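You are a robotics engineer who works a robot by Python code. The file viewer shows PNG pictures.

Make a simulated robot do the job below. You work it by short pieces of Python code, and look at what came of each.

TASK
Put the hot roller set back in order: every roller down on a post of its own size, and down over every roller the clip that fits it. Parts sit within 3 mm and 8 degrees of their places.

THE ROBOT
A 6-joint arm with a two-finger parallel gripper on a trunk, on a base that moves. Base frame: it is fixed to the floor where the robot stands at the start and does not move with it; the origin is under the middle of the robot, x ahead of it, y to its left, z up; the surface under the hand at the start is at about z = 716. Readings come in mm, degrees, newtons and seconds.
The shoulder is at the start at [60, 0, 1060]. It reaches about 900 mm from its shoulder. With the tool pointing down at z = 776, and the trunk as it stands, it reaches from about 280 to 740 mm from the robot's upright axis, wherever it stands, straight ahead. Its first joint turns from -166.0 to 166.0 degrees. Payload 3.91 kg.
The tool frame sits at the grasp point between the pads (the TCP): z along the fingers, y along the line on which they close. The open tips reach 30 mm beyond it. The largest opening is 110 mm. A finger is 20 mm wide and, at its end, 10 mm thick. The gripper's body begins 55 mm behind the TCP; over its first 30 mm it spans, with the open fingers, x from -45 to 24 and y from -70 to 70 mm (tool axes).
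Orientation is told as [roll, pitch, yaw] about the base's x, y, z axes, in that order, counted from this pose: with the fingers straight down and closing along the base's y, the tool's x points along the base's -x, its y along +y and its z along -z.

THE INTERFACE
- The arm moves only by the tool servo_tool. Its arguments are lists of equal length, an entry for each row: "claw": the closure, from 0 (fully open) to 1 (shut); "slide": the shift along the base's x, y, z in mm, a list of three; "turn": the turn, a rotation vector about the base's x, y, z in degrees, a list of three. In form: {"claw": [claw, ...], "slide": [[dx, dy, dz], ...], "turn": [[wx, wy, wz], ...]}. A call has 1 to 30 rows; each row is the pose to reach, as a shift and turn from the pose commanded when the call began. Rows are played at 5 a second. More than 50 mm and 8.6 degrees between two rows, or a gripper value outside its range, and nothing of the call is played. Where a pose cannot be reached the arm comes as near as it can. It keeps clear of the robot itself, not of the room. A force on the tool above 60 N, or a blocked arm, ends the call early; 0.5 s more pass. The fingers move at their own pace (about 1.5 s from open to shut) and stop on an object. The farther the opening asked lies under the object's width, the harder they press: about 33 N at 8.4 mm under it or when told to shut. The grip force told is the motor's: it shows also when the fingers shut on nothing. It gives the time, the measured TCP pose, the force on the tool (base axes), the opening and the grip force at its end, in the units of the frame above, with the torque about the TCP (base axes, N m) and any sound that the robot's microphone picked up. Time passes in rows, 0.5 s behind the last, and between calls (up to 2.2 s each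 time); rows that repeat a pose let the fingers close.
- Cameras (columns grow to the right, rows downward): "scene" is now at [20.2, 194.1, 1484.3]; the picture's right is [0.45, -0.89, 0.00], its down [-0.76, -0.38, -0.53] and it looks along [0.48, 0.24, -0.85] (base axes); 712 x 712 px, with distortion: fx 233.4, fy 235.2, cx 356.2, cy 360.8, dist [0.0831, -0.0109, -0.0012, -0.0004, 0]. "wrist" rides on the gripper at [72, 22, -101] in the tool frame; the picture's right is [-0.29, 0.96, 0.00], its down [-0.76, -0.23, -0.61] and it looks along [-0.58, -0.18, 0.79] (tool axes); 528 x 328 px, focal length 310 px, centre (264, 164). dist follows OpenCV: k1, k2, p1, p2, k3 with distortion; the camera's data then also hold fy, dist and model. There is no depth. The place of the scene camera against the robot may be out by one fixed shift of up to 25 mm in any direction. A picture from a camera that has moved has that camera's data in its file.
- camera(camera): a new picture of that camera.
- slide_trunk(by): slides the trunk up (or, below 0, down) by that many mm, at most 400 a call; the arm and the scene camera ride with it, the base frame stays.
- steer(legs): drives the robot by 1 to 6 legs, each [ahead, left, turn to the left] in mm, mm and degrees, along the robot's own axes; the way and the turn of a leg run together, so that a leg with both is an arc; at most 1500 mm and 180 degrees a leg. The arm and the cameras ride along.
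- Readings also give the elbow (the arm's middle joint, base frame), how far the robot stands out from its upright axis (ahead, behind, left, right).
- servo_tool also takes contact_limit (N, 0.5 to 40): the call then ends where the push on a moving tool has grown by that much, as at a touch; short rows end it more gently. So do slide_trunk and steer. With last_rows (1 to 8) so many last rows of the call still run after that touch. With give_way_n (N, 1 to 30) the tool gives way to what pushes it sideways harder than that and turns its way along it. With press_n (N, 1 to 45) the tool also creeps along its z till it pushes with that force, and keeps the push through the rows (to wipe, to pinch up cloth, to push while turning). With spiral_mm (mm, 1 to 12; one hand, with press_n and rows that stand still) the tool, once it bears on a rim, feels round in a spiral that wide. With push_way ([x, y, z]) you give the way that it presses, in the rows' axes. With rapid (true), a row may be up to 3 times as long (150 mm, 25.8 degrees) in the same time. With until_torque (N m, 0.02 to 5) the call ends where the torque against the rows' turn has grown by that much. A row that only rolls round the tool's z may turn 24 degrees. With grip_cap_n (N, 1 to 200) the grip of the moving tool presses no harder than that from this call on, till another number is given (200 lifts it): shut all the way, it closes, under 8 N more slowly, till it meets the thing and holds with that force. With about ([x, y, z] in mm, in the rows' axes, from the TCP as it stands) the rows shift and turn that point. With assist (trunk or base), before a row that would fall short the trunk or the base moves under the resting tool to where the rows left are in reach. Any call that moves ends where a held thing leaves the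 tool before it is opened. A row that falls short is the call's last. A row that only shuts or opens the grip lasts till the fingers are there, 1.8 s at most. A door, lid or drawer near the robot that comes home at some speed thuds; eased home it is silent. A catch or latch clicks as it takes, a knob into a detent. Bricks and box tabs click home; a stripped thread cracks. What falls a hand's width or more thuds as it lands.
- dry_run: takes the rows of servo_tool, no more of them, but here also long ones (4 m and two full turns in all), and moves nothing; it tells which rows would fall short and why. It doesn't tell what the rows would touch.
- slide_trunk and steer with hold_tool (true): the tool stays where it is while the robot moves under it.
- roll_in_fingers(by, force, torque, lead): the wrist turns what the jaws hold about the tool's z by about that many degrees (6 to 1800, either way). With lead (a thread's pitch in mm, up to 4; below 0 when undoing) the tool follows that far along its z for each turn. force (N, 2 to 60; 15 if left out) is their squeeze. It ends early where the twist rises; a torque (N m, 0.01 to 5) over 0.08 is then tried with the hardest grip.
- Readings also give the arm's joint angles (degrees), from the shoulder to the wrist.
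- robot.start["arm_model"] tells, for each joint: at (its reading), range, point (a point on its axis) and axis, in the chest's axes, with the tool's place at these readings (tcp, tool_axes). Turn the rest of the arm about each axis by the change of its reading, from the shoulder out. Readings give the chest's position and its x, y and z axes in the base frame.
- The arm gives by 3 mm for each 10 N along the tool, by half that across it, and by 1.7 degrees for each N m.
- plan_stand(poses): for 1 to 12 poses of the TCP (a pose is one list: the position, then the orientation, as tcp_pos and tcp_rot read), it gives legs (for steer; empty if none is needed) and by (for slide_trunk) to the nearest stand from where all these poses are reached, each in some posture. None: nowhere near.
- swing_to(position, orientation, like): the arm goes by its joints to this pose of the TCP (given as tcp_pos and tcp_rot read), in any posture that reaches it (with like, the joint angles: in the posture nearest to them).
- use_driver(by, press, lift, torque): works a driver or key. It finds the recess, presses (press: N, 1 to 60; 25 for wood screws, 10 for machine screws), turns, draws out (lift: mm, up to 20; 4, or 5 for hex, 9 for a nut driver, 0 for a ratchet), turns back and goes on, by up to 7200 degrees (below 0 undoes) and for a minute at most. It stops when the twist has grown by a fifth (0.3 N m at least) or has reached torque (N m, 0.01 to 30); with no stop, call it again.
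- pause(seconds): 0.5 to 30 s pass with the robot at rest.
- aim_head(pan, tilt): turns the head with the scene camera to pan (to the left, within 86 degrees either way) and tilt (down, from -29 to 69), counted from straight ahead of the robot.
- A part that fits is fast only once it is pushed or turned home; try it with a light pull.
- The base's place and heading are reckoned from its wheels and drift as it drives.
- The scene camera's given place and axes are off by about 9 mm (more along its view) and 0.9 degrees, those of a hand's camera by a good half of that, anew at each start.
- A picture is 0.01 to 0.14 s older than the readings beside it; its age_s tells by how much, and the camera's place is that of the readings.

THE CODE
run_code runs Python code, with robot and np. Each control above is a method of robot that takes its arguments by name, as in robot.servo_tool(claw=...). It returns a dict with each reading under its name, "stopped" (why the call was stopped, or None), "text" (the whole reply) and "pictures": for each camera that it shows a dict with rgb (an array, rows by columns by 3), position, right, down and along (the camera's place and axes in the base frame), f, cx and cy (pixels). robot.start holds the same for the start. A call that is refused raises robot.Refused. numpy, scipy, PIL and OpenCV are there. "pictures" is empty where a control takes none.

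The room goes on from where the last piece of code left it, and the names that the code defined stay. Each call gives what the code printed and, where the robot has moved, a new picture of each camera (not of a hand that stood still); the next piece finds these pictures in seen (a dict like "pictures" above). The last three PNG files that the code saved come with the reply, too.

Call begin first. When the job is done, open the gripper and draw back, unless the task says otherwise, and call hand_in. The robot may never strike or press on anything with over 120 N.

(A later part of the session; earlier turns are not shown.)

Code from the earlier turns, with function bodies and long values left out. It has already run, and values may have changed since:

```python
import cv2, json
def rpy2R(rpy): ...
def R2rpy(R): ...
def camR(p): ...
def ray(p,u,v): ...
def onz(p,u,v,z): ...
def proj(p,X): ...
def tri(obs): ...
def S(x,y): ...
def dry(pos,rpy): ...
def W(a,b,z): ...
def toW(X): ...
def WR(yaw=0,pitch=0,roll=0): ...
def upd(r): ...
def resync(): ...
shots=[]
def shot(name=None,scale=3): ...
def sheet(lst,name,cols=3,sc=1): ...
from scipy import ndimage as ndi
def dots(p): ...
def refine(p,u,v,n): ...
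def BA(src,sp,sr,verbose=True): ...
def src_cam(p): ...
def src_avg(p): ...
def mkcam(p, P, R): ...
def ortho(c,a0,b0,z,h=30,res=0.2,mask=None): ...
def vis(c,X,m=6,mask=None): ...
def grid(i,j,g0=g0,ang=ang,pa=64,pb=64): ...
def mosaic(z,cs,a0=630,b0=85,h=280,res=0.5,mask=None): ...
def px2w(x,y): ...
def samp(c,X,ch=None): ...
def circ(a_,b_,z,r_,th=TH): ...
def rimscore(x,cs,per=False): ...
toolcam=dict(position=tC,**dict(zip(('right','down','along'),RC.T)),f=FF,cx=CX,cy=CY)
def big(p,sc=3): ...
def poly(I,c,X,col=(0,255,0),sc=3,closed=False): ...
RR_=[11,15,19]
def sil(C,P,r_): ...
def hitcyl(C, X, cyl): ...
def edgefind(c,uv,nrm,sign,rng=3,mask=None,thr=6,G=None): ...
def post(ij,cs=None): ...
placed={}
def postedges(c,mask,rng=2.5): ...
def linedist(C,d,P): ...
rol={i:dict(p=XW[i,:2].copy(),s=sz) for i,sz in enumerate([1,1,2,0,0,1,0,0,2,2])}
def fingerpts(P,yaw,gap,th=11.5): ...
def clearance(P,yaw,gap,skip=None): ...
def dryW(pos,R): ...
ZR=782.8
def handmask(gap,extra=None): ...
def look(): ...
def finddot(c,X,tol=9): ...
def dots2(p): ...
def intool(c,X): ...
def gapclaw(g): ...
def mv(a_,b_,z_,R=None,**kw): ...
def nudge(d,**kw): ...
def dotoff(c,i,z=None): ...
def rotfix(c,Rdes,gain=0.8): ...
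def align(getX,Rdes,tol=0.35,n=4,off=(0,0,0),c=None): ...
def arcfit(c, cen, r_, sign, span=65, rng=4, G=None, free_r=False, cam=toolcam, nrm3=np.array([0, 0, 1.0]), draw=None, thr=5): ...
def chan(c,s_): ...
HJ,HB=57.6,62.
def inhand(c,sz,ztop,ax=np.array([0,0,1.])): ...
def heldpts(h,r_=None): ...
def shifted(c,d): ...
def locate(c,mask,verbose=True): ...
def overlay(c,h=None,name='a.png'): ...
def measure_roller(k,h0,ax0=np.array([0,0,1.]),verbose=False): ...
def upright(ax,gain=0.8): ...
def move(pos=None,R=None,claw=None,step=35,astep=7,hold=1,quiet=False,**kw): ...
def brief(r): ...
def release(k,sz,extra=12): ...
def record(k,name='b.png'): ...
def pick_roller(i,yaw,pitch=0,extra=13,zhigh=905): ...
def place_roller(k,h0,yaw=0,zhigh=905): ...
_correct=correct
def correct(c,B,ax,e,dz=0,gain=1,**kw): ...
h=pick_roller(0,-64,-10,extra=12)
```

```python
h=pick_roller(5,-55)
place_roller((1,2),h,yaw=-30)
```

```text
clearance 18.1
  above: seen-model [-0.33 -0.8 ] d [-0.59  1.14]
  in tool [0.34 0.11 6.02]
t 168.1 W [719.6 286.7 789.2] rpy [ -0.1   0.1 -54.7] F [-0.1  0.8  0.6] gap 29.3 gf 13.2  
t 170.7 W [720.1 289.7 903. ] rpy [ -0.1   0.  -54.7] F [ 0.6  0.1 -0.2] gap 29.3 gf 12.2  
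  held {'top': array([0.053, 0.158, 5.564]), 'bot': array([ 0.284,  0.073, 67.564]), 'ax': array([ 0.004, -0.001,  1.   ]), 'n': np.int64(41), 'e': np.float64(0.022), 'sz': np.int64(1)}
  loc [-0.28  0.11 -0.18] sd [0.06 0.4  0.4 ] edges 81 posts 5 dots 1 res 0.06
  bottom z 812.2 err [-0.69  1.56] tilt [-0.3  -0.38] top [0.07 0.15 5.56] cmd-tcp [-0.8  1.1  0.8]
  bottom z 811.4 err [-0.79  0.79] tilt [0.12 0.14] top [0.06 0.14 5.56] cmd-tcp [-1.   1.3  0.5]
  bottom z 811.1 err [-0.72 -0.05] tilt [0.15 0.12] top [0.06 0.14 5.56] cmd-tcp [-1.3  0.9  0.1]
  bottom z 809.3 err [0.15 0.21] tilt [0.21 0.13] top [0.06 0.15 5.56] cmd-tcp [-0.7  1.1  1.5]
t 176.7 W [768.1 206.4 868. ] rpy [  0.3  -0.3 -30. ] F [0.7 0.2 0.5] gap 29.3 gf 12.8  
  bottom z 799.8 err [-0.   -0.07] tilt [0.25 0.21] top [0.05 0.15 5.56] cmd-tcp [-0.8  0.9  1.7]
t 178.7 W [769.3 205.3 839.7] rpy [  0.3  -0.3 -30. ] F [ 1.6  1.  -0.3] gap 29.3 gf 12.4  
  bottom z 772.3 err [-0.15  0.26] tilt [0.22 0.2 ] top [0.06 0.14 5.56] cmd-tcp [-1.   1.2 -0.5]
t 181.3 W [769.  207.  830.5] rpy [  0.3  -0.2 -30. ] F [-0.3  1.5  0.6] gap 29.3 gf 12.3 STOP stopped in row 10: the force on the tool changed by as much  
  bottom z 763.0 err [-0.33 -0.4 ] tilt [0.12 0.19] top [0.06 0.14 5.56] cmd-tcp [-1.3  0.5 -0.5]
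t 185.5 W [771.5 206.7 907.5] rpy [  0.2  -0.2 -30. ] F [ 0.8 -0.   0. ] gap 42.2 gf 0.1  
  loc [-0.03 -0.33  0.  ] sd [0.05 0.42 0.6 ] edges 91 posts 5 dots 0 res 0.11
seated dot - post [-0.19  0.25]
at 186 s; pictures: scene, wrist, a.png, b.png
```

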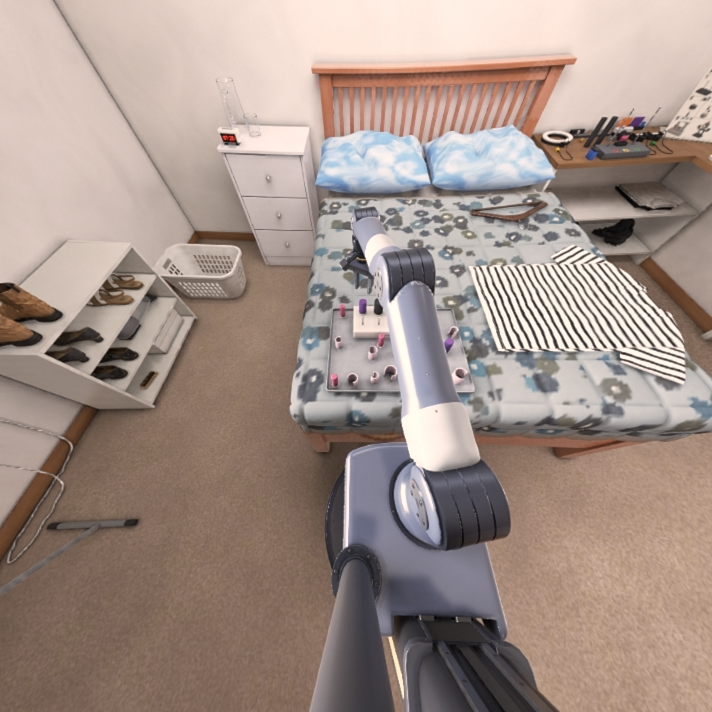

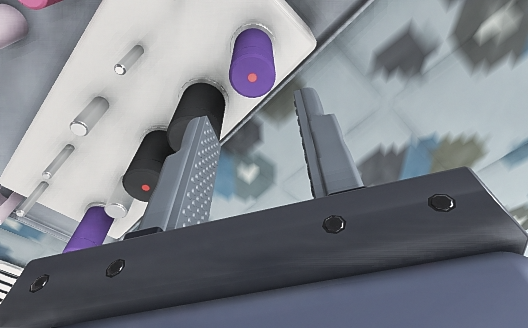

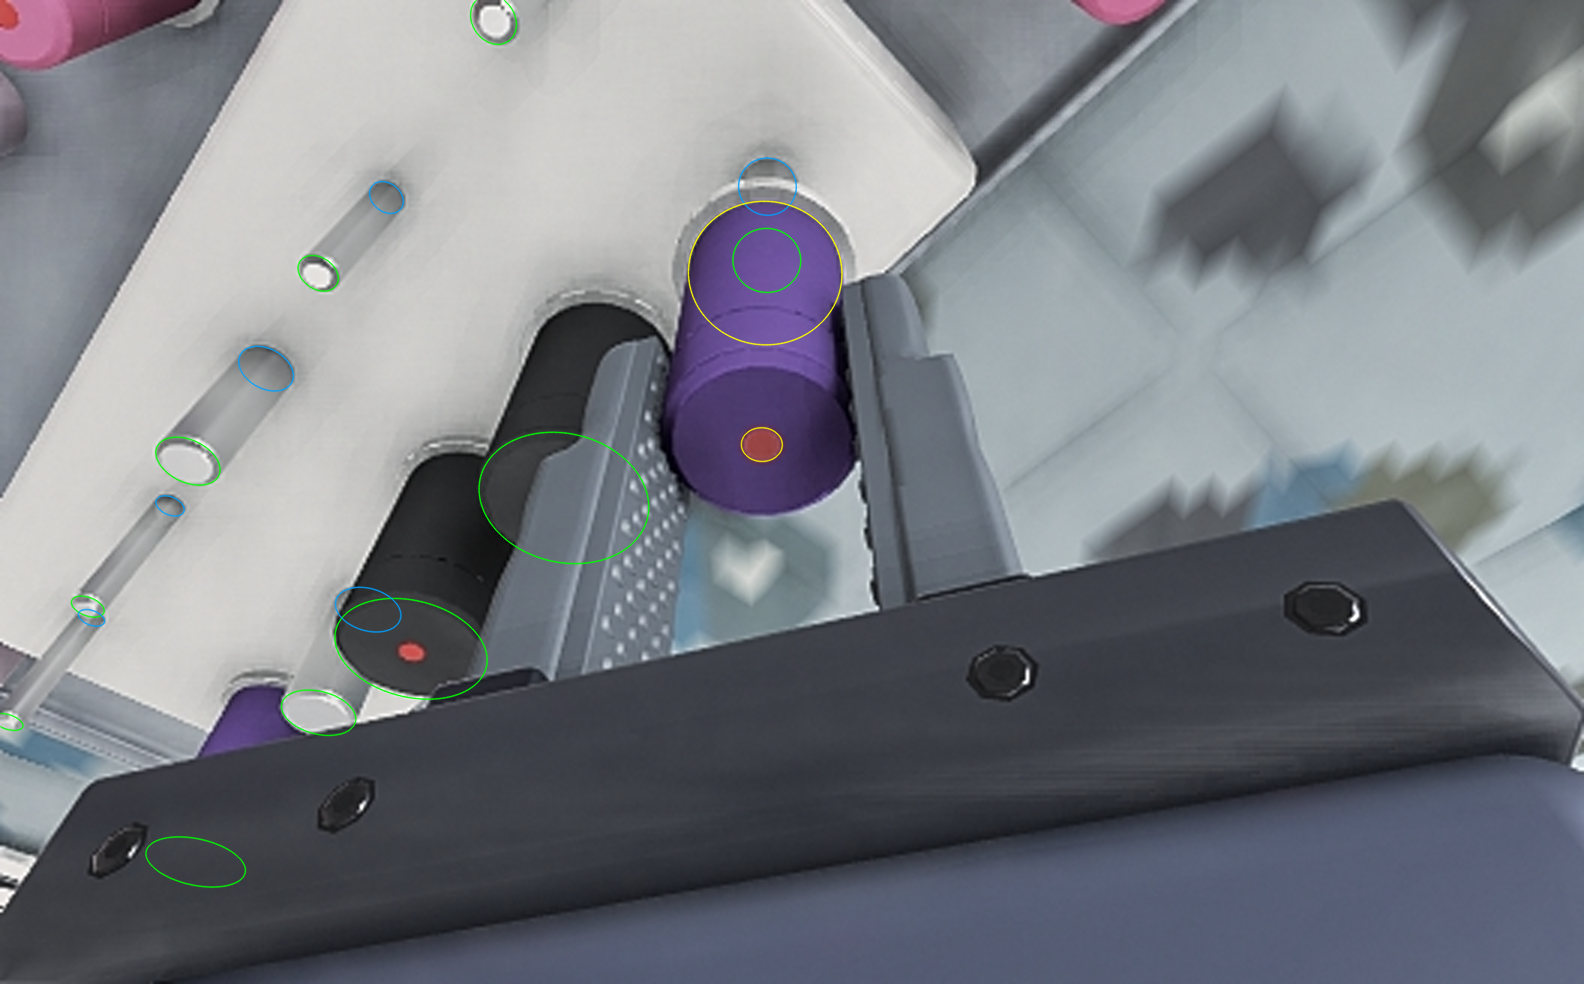

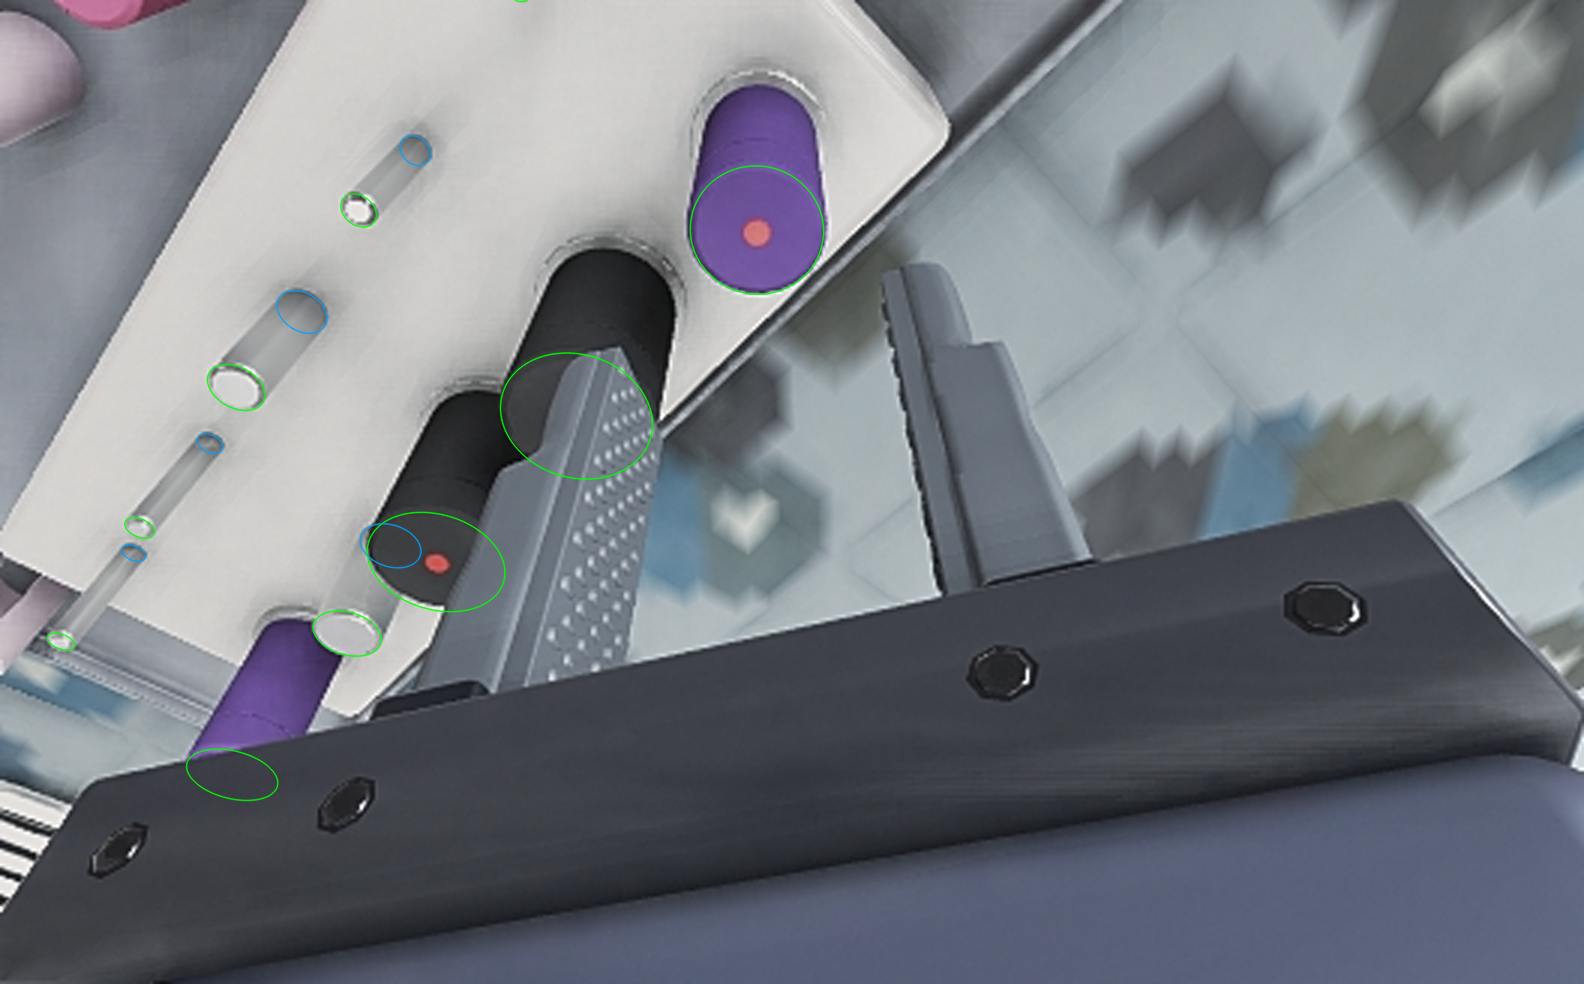

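```python
h=pick_roller(2,-55)
place_roller((1,-1),h,yaw=-10)
```

```text
clearance 35.2
  above: seen-model [ 0.76 -0.15] d [-1.56  0.2 ]
  in tool [-1.88  1.25  2.67]
  in tool [0.26 0.42 1.51]
t 195.8 W [590.4 -52.1 785.1] rpy [  0.2  -0.1 -54.8] F [0.1 0.3 0.1] gap 37.5 gf 12.9  
t 198.3 W [589.1 -52.1 905.5] rpy [  0.2  -0.1 -54.8] F [ 0.4  0.1 -0.2] gap 37.5 gf 13.2  
  held {'top': array([-0.383,  0.346,  1.707]), 'bot': array([-0.45 ,  0.312, 63.707]), 'ax': array([-0.001, -0.001,  1.   ]), 'n': np.int64(41), 'e': np.float64(0.043), 'sz': np.int64(2)}
  loc [ 0.23  0.06 -0.34] sd [0.09 0.17 0.34] edges 21 posts 1 dots 2 res 0.12
  bottom z 812.6 err [-2.76  0.19] tilt [ 0.15 -0.07] top [-0.48  0.29  1.71] cmd-tcp [-2.6  0.1  0.4]
  bottom z 811.1 err [0.19 0.82] tilt [ 0.16 -0.09] top [-0.48  0.29  1.71] cmd-tcp [-1.8  0.8  0.5]
  bottom z 811.1 err [0.05 0.75] tilt [ 0.17 -0.1 ] top [-0.48  0.29  1.71] cmd-tcp [-1.9  1.2  0. ]
  bottom z 811.6 err [0.25 0.58] tilt [ 0.16 -0.1 ] top [-0.48  0.29  1.71] cmd-tcp [-1.6  1.4 -0.9]
  bottom z 810.5 err [0.34 0.24] tilt [ 0.17 -0.13] top [-0.48  0.29  1.71] cmd-tcp [-1.4  1.3 -0.6]
t 205.9 W [766.8  14.7 862.7] rpy [-0.1 -0.3 -9.7] F [-0.1 -0.  -0.2] gap 37.5 gf 12.8  
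  bottom z 799.3 err [ 0.39 -0.13] tilt [ 0.27 -0.1 ] top [-0.48  0.28  1.71] cmd-tcp [-1.3  0.9  0.1]
t 207.9 W [766.3  13.9 833.4] rpy [-0.1 -0.3 -9.7] F [ 0.2  0.2 -1. ] gap 37.5 gf 12.8  
  bottom z 770.3 err [0.08 0.02] tilt [ 0.27 -0.1 ] top [-0.48  0.28  1.71] cmd-tcp [-1.4  1.  -0.3]
t 209.9 W [767.4  14.7 827.9] rpy [-0.1 -0.2 -9.7] F [ 0.8 -0.6  0.5] gap 37.5 gf 13.0 STOP stopped in row 7: the force on the tool changed by as much a 
  bottom z 763.7 err [ 0.13 -0.02] tilt [ 0.13 -0.07] top [-0.49  0.28  1.71] cmd-tcp [-1.5  1.   0.8]
t 214.0 W [768.8  15.9 906.3] rpy [-0.1 -0.2 -9.7] F [-0.2  0.4  0.2] gap 50.5 gf 0.0  
  loc [ 0.19 -0.07  0.42] sd [0.1  0.23 0.58] edges 20 posts 1 dots 1 res 0.15
seated dot - post [-0.4   0.02]
at 214 s; pictures: scene, wrist, a.png, b.png
```

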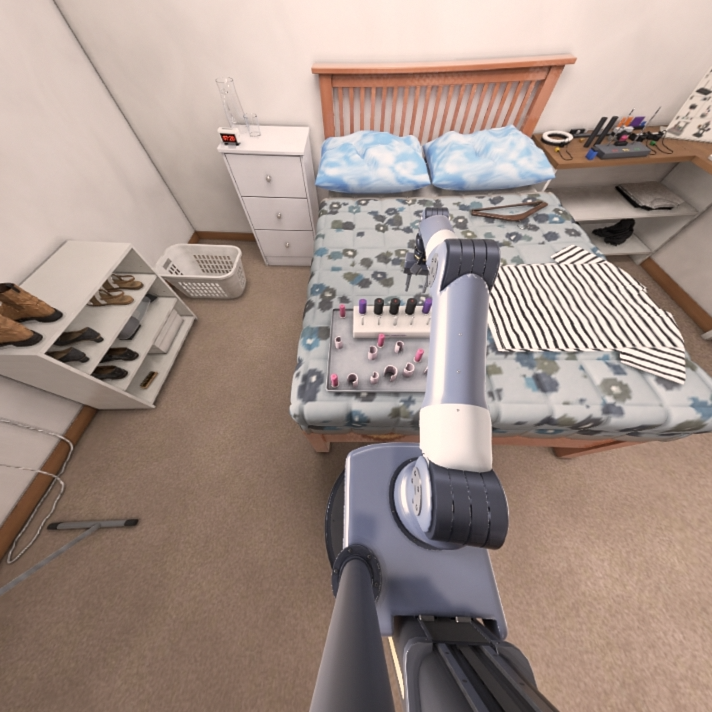

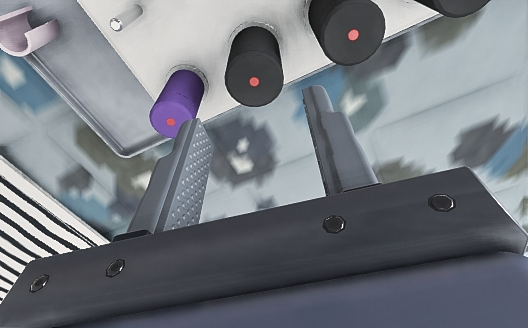

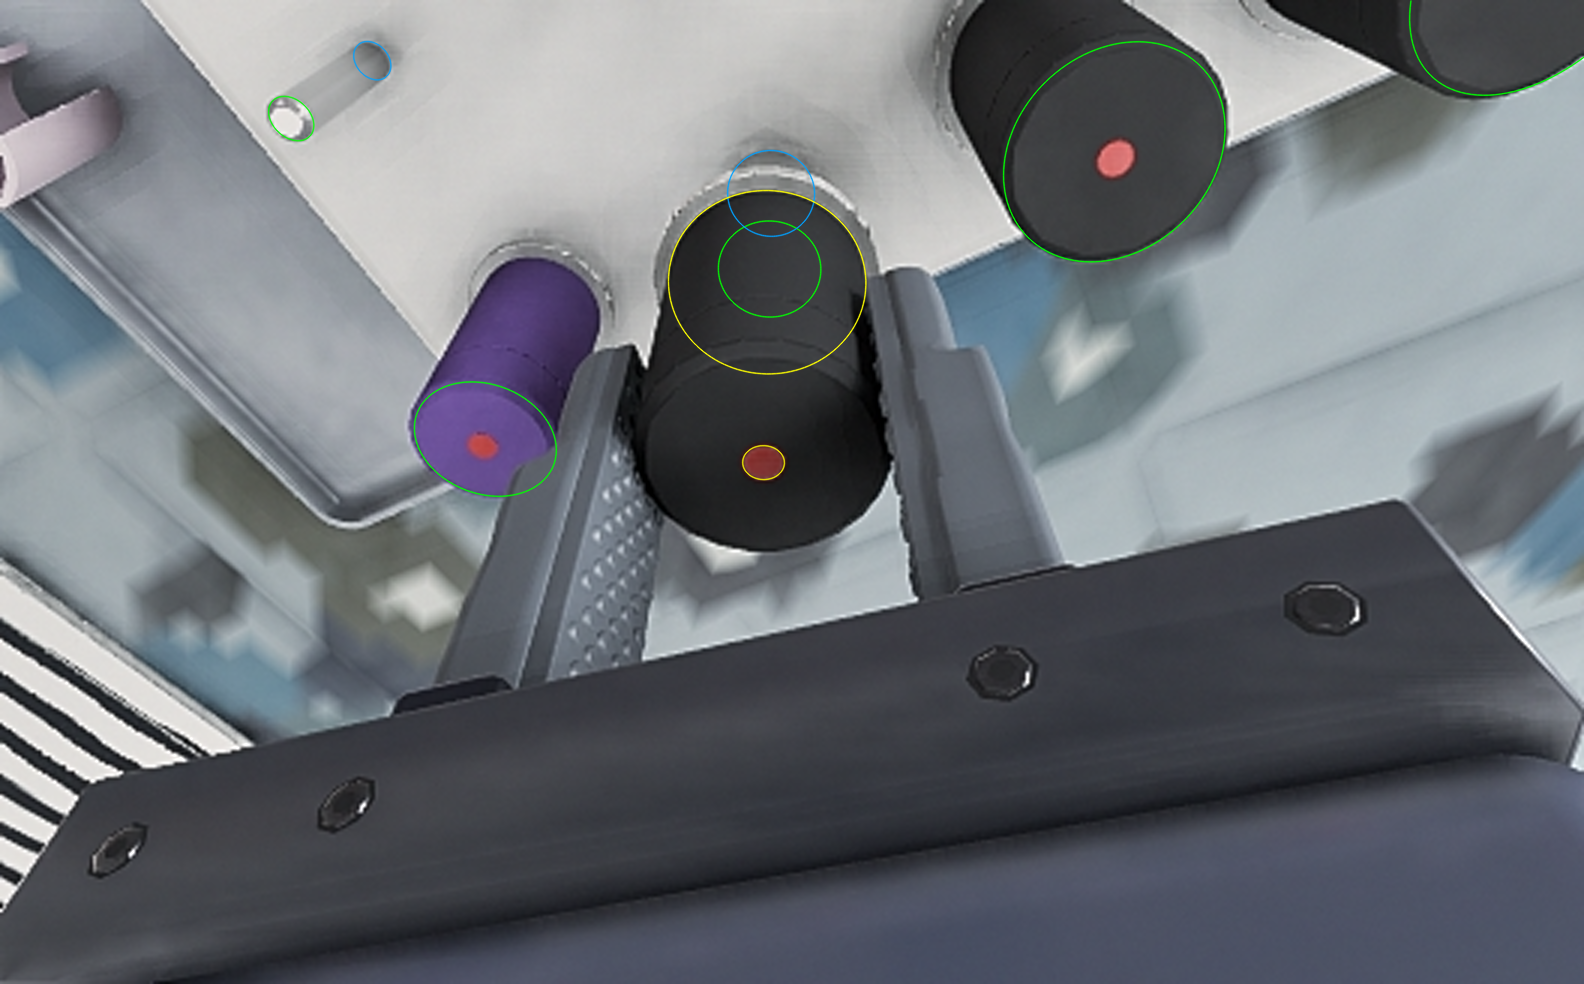

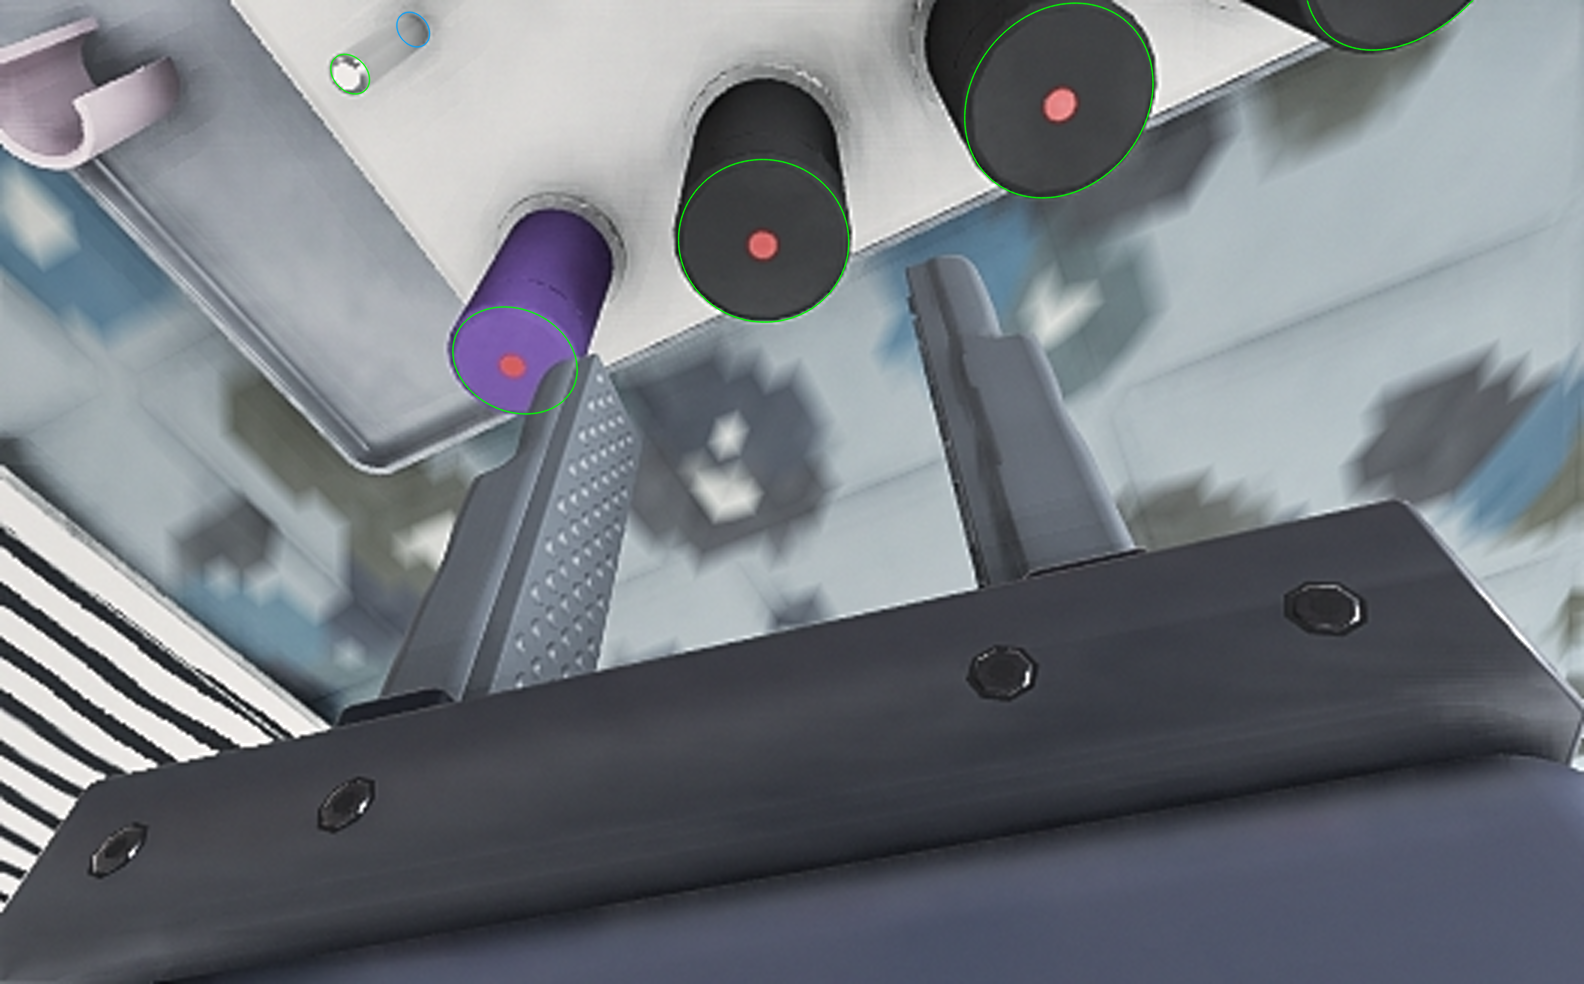

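```python
h=pick_roller(4,35,-8)
```

```text
clearance 17.3
  above: seen-model [-1.01  0.52] d [-2.04 -0.56]
  in tool [-4.16  1.03  4.5 ]
  in tool [-1.3   0.16  4.  ]
t 224.1 W [783.9 289.3 786.6] rpy [-0.1 -8.2 35. ] F [ 0.3 -0.   1.8] gap 21.7 gf 12.2  
t 226.4 W [785.5 288.6 904.5] rpy [ 0.4 -7.8 34.9] F [ 0.7 -0.3  0.1] gap 21.7 gf 13.0  
  held {'top': array([-1.998,  0.399,  4.183]), 'bot': array([ 6.521,  0.473, 65.595]), 'ax': array([0.137, 0.001, 0.991]), 'n': np.int64(41), 'e': np.float64(0.023), 'sz': np.int64(0)}
at 226 s; pictures: scene, wrist, a.png
```

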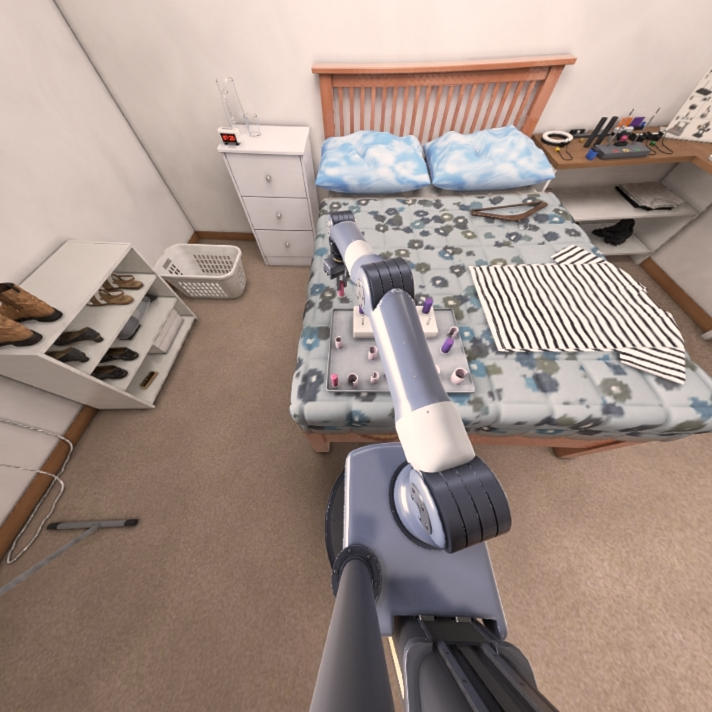

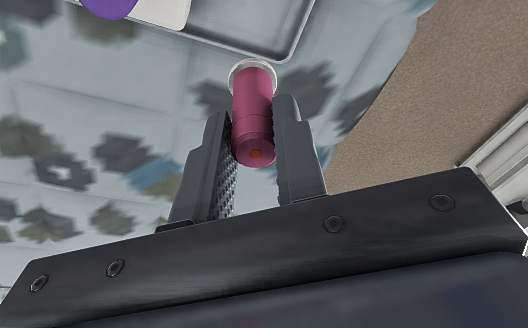

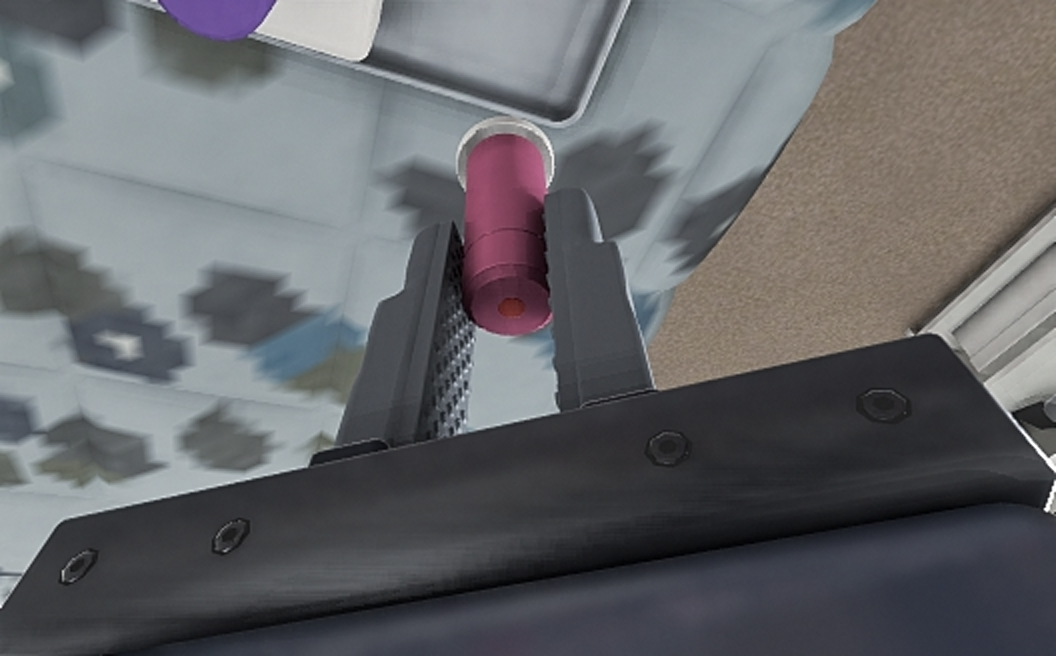

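```python
place_roller((0,2),h,yaw=-10)
```

```text
loc [-0.2   0.22  0.92] sd [0.13 0.19 0.46] edges 73 posts 4 dots 1 res 0.16
  bottom z 814.0 err [-0.84  1.95] tilt [-1.1   0.51] top [-3.32  0.25  4.18] cmd-tcp [-0.9  2.1 -0.8]
  bottom z 812.0 err [-0.18  0.2 ] tilt [-1.91  0.23] top [-5.05  0.2   4.18] cmd-tcp [-1.   1.7 -0.9]
  bottom z 811.0 err [-1.11 -0.53] tilt [-0.28  0.19] top [-4.75  0.26  4.18] cmd-tcp [-2.2  1.3 -1. ]
  bottom z 810.7 err [0.03 0.1 ] tilt [-0.22  0.14] top [-4.69  0.26  4.18] cmd-tcp [-1.7  1.6 -1.1]
t 233.2 W [699.6 208.  865.3] rpy [ -0.2 -10.5 -10. ] F [ 0.7 -0.3 -0.3] gap 21.7 gf 12.6  
  bottom z 799.5 err [ 0.39 -0.16] tilt [-0.52  0.17] top [-4.99  0.3   4.18] cmd-tcp [-1.3  1.4 -0.6]
Traceback (most recent call last):
  File "code35", line 1, in <module>
    place_roller((0,2),h,yaw=-10)
    ~~~~~~~~~~~~^^^^^^^^^^^^^^^^^
  File "code28", line 51, in place_roller
    assert abs(h['top'][0]-h0['top'][0])<1 and np.linalg.norm(e)<1.3
           ^^^^^^^^^^^^^^^^^^^^^^^^^^^^^^^^^^^^^^^^^^^^^^^^^^^^^^^^^
AssertionError
at 233 s; pictures: scene, wrist, a.png
```

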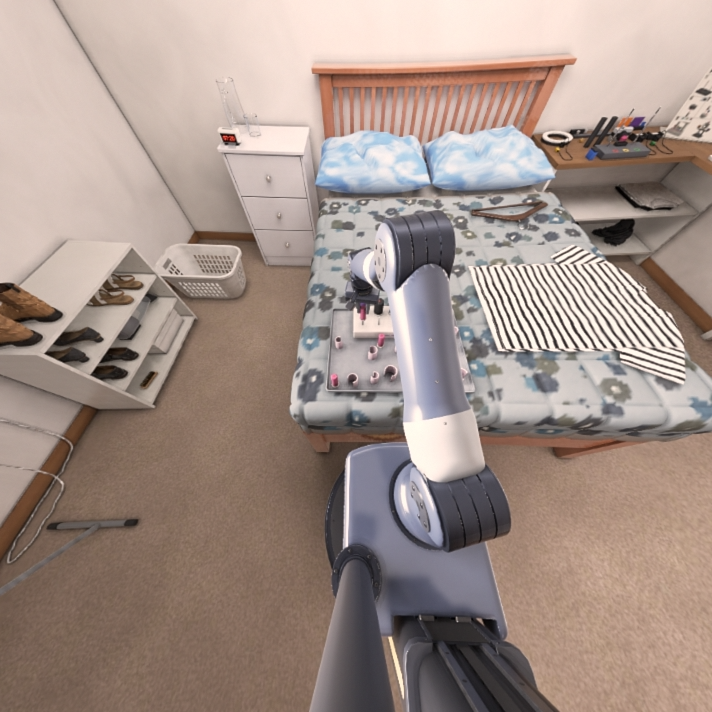

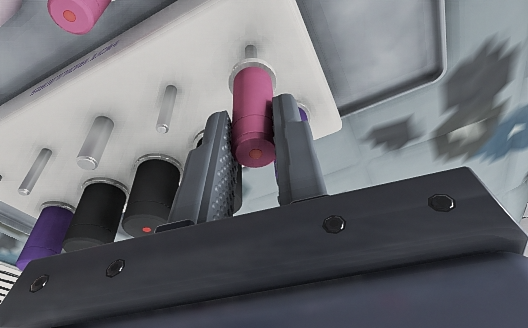

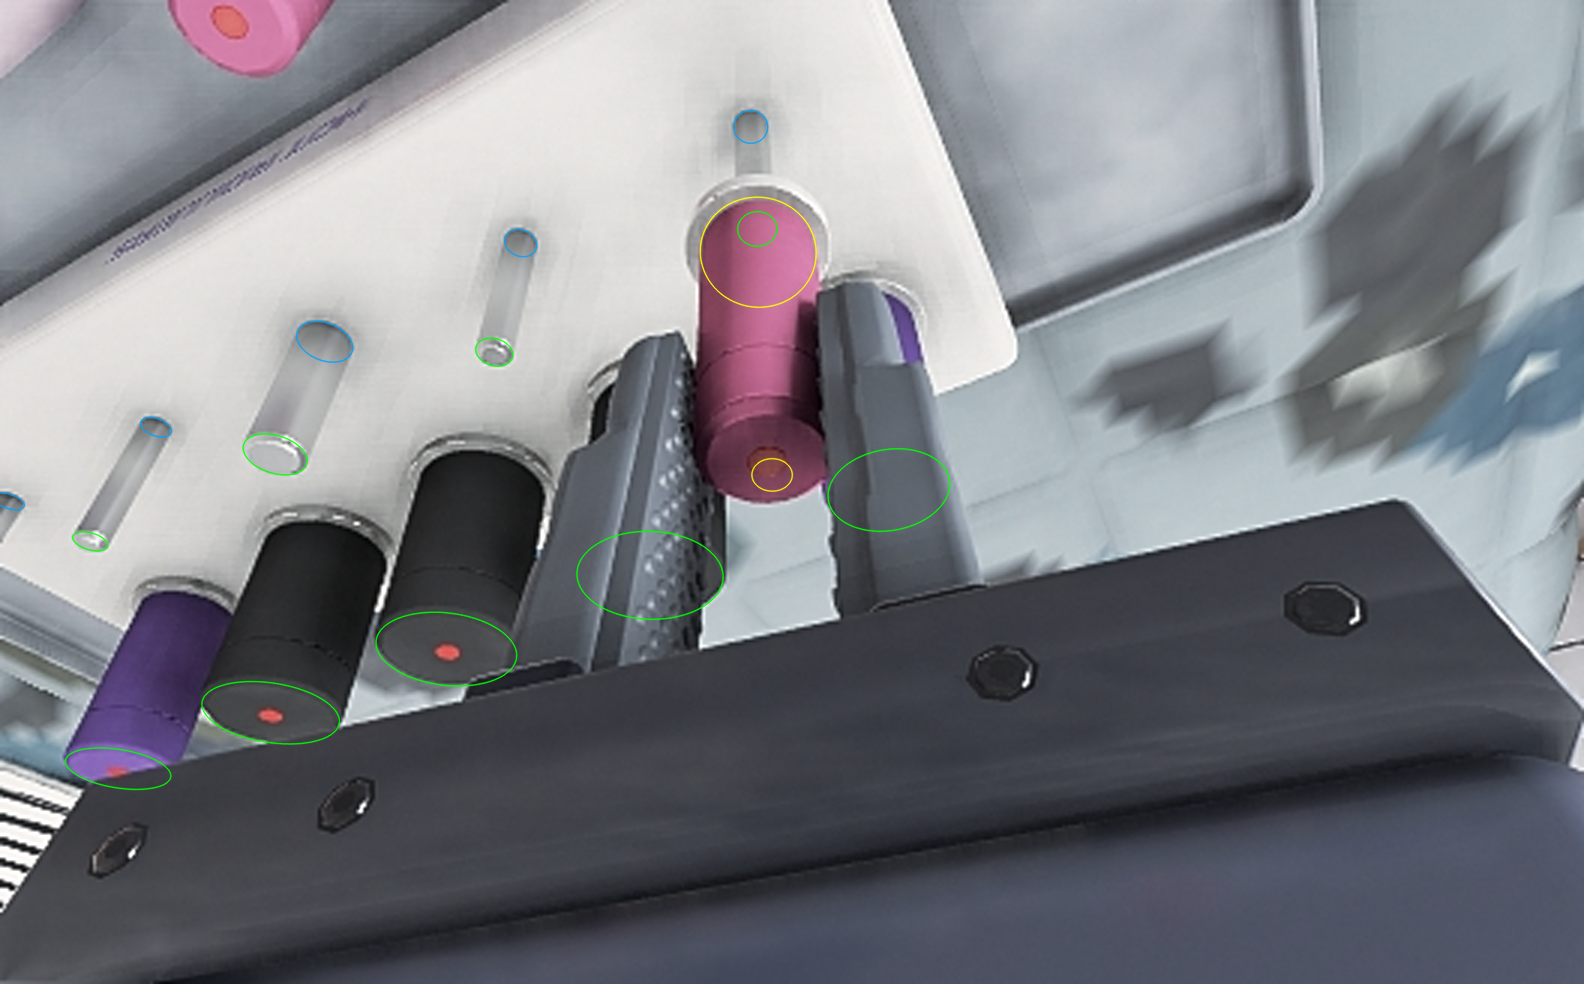

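```python
def dotfit(c,cam,X,nrm=np.array([0,0,1.]),h=9,res=0.15,rad=3.0,show=False):
    # rectified matched filter for the 6 mm dot, on a colour ratio
    X=np.array(X,float);nrm=nrm/np.linalg.norm(nrm);u=np.cross([0,1.,0],nrm);u/=np.linalg.norm(u);v=np.cross(nrm,u)
    n=int(2*h/res)//2*2+1;g=(np.arange(n)-n//2)*res;A,B=np.meshgrid(g,g,indexing='ij')
    uv=proj(cam,X+A.reshape(-1,1)*u+B.reshape(-1,1)*v).reshape(n,n,2).astype(np.float32)
    I=cv2.remap(c['rgb'].astype(np.float32),uv[...,0],uv[...,1],cv2.INTER_LINEAR)
    F=(I[...,0]-I[...,2])/(I.sum(2)+10)
    m=int(5/res);gg=np.arange(-m,m+1)*res;D=np.hypot(*np.meshgrid(gg,gg));k1=np.clip((rad-D)/.6+.5,0,1);k2=np.clip((5-D)/.6,0,1)-k1
    Kn=(k1/k1.sum()-k2/k2.sum()).astype(np.float32);S_=cv2.matchTemplate(F.astype(np.float32),Kn,cv2.TM_CCORR)
    i,j=np.unravel_index(S_.argmax(),S_.shape)
    w=np.clip(S_-0.9*S_.max(),0,None);ii,jj=ndi.center_of_mass(w)
    return X+(ii+m-n//2)*res*u+(jj+m-n//2)*res*v,float(S_.max())
def inhand(c,sz,ztop,ax=np.array([0,0,1.])):
    top,q=dotfit(c,toolcam,[-13.5*ax[0]/ax[2],0.2,ztop],ax);assert q>0.03,q
    top=onz(toolcam,*proj(toolcam,top)[0],ztop)
    cen,_,n,e=arcfit(c,top+ax*HJ,RR_[sz],1,G=chan(c,0),nrm3=ax)
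    a2=(cen-top)/np.linalg.norm(cen-top)
    return dict(top=top,bot=top+a2*HB,ax=a2,n=n,e=e,sz=sz,q=q)
def dotoff(c,i,z=None):
    X,q=dotfit(c,c,[*rol[i]['p'],ZR]);assert q>0.03;return X
for p in shots[-7:]:
    print({k_:np.round(v,3) for k_,v in inhand(p,0,4.18,h['ax']).items()})
h0=h;k=(0,2)
c,h,B,ax,e=measure_roller(k,h0,verbose=True);overlay(c,h);
```

```text
{'top': array([-2.035,  0.343,  4.18 ]), 'bot': array([ 6.49 ,  0.509, 65.591]), 'ax': array([0.138, 0.003, 0.99 ]), 'n': np.int64(41), 'e': np.float64(0.019), 'sz': np.int64(0), 'q': np.float64(0.124)}
{'top': array([-2.082,  0.344,  4.18 ]), 'bot': array([ 6.524,  0.485, 65.58 ]), 'ax': array([0.139, 0.002, 0.99 ]), 'n': np.int64(41), 'e': np.float64(0.023), 'sz': np.int64(0), 'q': np.float64(0.148)}
{'top': array([-1.995,  0.375,  4.18 ]), 'bot': array([ 6.528,  0.541, 65.591]), 'ax': array([0.137, 0.003, 0.991]), 'n': np.int64(41), 'e': np.float64(0.059), 'sz': np.int64(0), 'q': np.float64(0.108)}
{'top': array([-2.   ,  0.357,  4.18 ]), 'bot': array([ 6.52 ,  0.493, 65.592]), 'ax': array([0.137, 0.002, 0.991]), 'n': np.int64(41), 'e': np.float64(0.036), 'sz': np.int64(0), 'q': np.float64(0.09)}
{'top': array([-2.012,  0.354,  4.18 ]), 'bot': array([ 6.518,  0.511, 65.59 ]), 'ax': array([0.138, 0.003, 0.99 ]), 'n': np.int64(41), 'e': np.float64(0.038), 'sz': np.int64(0), 'q': np.float64(0.088)}
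{'top': array([-1.997,  0.361,  4.18 ]), 'bot': array([ 6.515,  0.494, 65.593]), 'ax': array([0.137, 0.002, 0.991]), 'n': np.int64(41), 'e': np.float64(0.028), 'sz': np.int64(0), 'q': np.float64(0.088)}
{'top': array([-2.011,  0.368,  4.18 ]), 'bot': array([ 6.519,  0.459, 65.59 ]), 'ax': array([0.138, 0.001, 0.99 ]), 'n': np.int64(41), 'e': np.float64(0.045), 'sz': np.int64(0), 'q': np.float64(0.086)}
  loc [ 0.65 -0.24  0.  ] sd [0.18 0.31 0.6 ] edges 63 posts 3 dots 0 res 0.11
  bottom z 799.0 err [-0.05  0.02] tilt [ 2.54 -0.52] top [-2.01  0.38  4.18] cmd-tcp [-1.3  1.4 -0.6]
at 233 s; pictures: a.png
```

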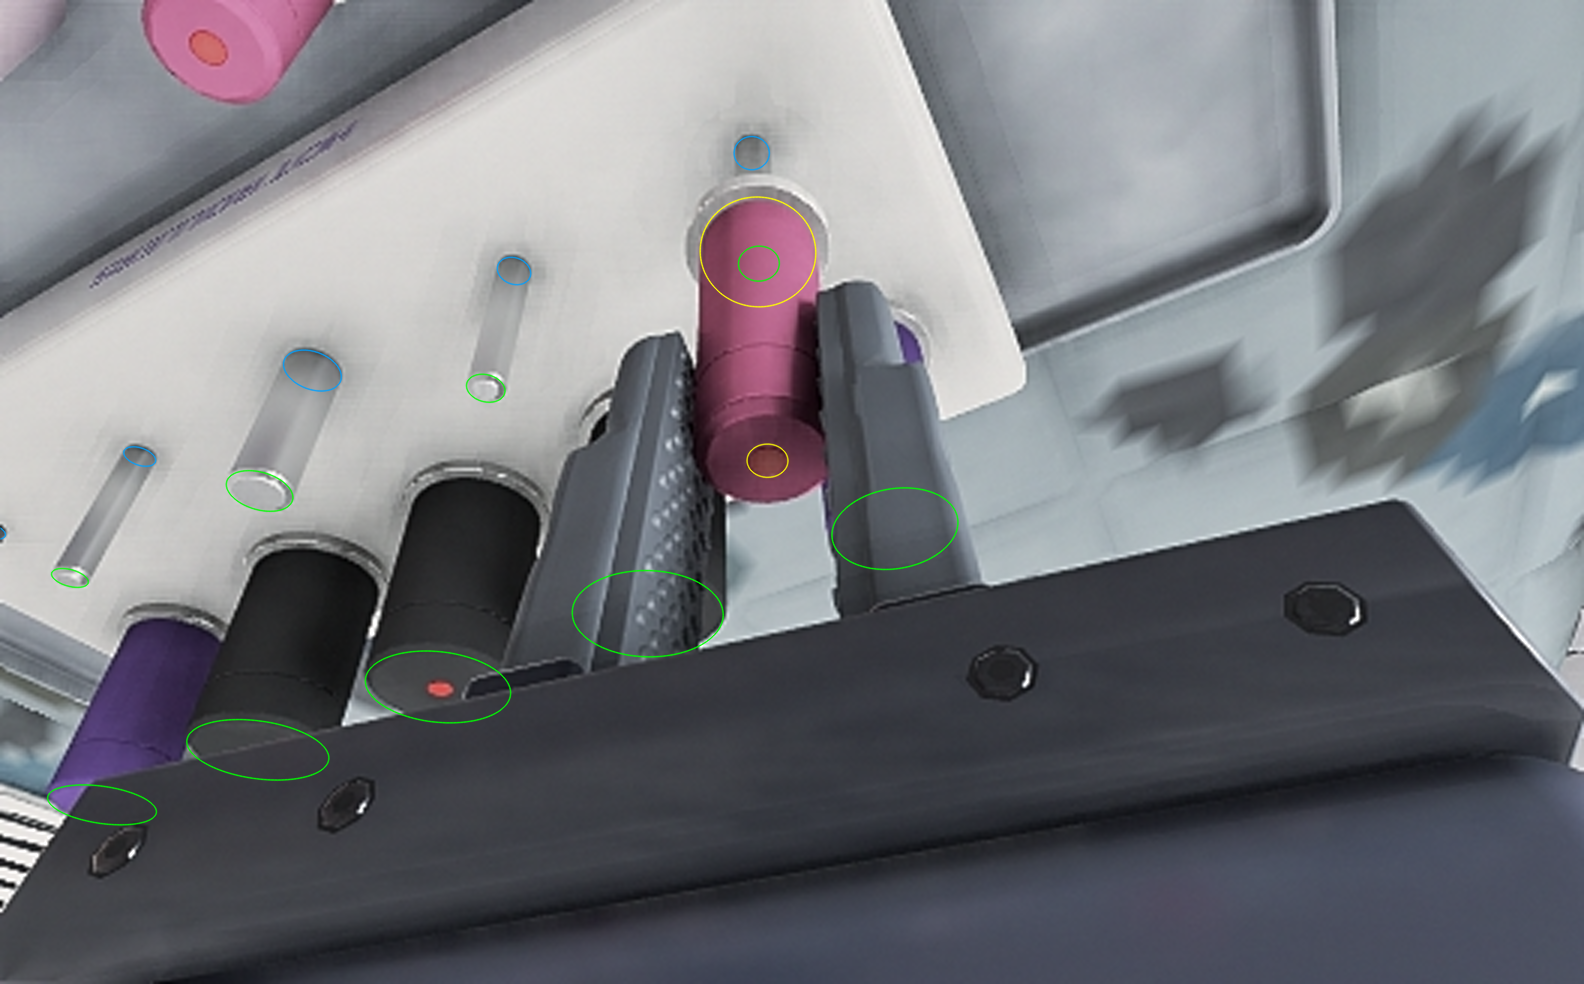

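```python
def finddot(c,X,tol=9):
    Y,q=dotfit(c,c,X,h=8)
    return tuple(proj(c,Y)[0]) if q>0.04 and np.linalg.norm(Y-X)<2.8 else None
for it in range(3):
    if np.linalg.norm(ax[:2])<0.01: break
    correct(c,B,ax,e,0,astep=0.7,contact_limit=6)
    c,h,B,ax,e=measure_roller(k,h0)
def finish_roller(k,h0,B,e):
    r=nudge([*(e*.5),770-B[2]],step=4,contact_limit=6,hold=1);assert not r['stopped']
    c,h,B,ax,e=measure_roller(k,h0)
    r=nudge([0,0,762-B[2]],step=1.2,contact_limit=4,hold=2)
    c,h,B,ax,e=measure_roller(k,h0)
    assert B[2]<766.3
    release(k,h0['sz']);placed[k]=1;record(k)
finish_roller(k,h0,B,e)
```

```text
bottom z 798.5 err [ 0.29 -0.67] tilt [ 0.86 -0.16] top [-2.02  0.38  4.18] cmd-tcp [-0.6  0.7 -0.1]
  bottom z 799.5 err [0.24 0.02] tilt [-0.05 -0.11] top [-2.07  0.37  4.18] cmd-tcp [-0.7  0.9 -1.1]
t 237.3 W [701.9 206.1 835.7] rpy [-0.2 -7.8 -9.9] F [-0.7  0.7  0.3] gap 21.7 gf 12.4  
  bottom z 770.2 err [0.08 0.08] tilt [-0.18 -0.05] top [-2.06  0.37  4.18] cmd-tcp [-0.9  1.1 -1.3]
t 239.4 W [702.2 206.6 829.4] rpy [ -0.3  -7.9 -10. ] F [-0.5  0.6 -0.2] gap 21.7 gf 12.0 STOP stopped in row 8: the force on the tool changed by as much a 
  bottom z 764.3 err [-0.06  0.34] tilt [-0.11 -0.11] top [-2.06  0.35  4.18] cmd-tcp [-1.   1.2 -1.7]
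t 243.5 W [702.1 205.6 908.1] rpy [-0.4 -7.8 -9.9] F [-0.1  0.   0.8] gap 34.4 gf 0.1  
  loc [0.75 0.14 0.12] sd [0.14 0.27 0.36] edges 77 posts 4 dots 2 res 0.13
seated dot - post [-0.09 -0.27]
at 244 s; pictures: scene, wrist, b.png
```

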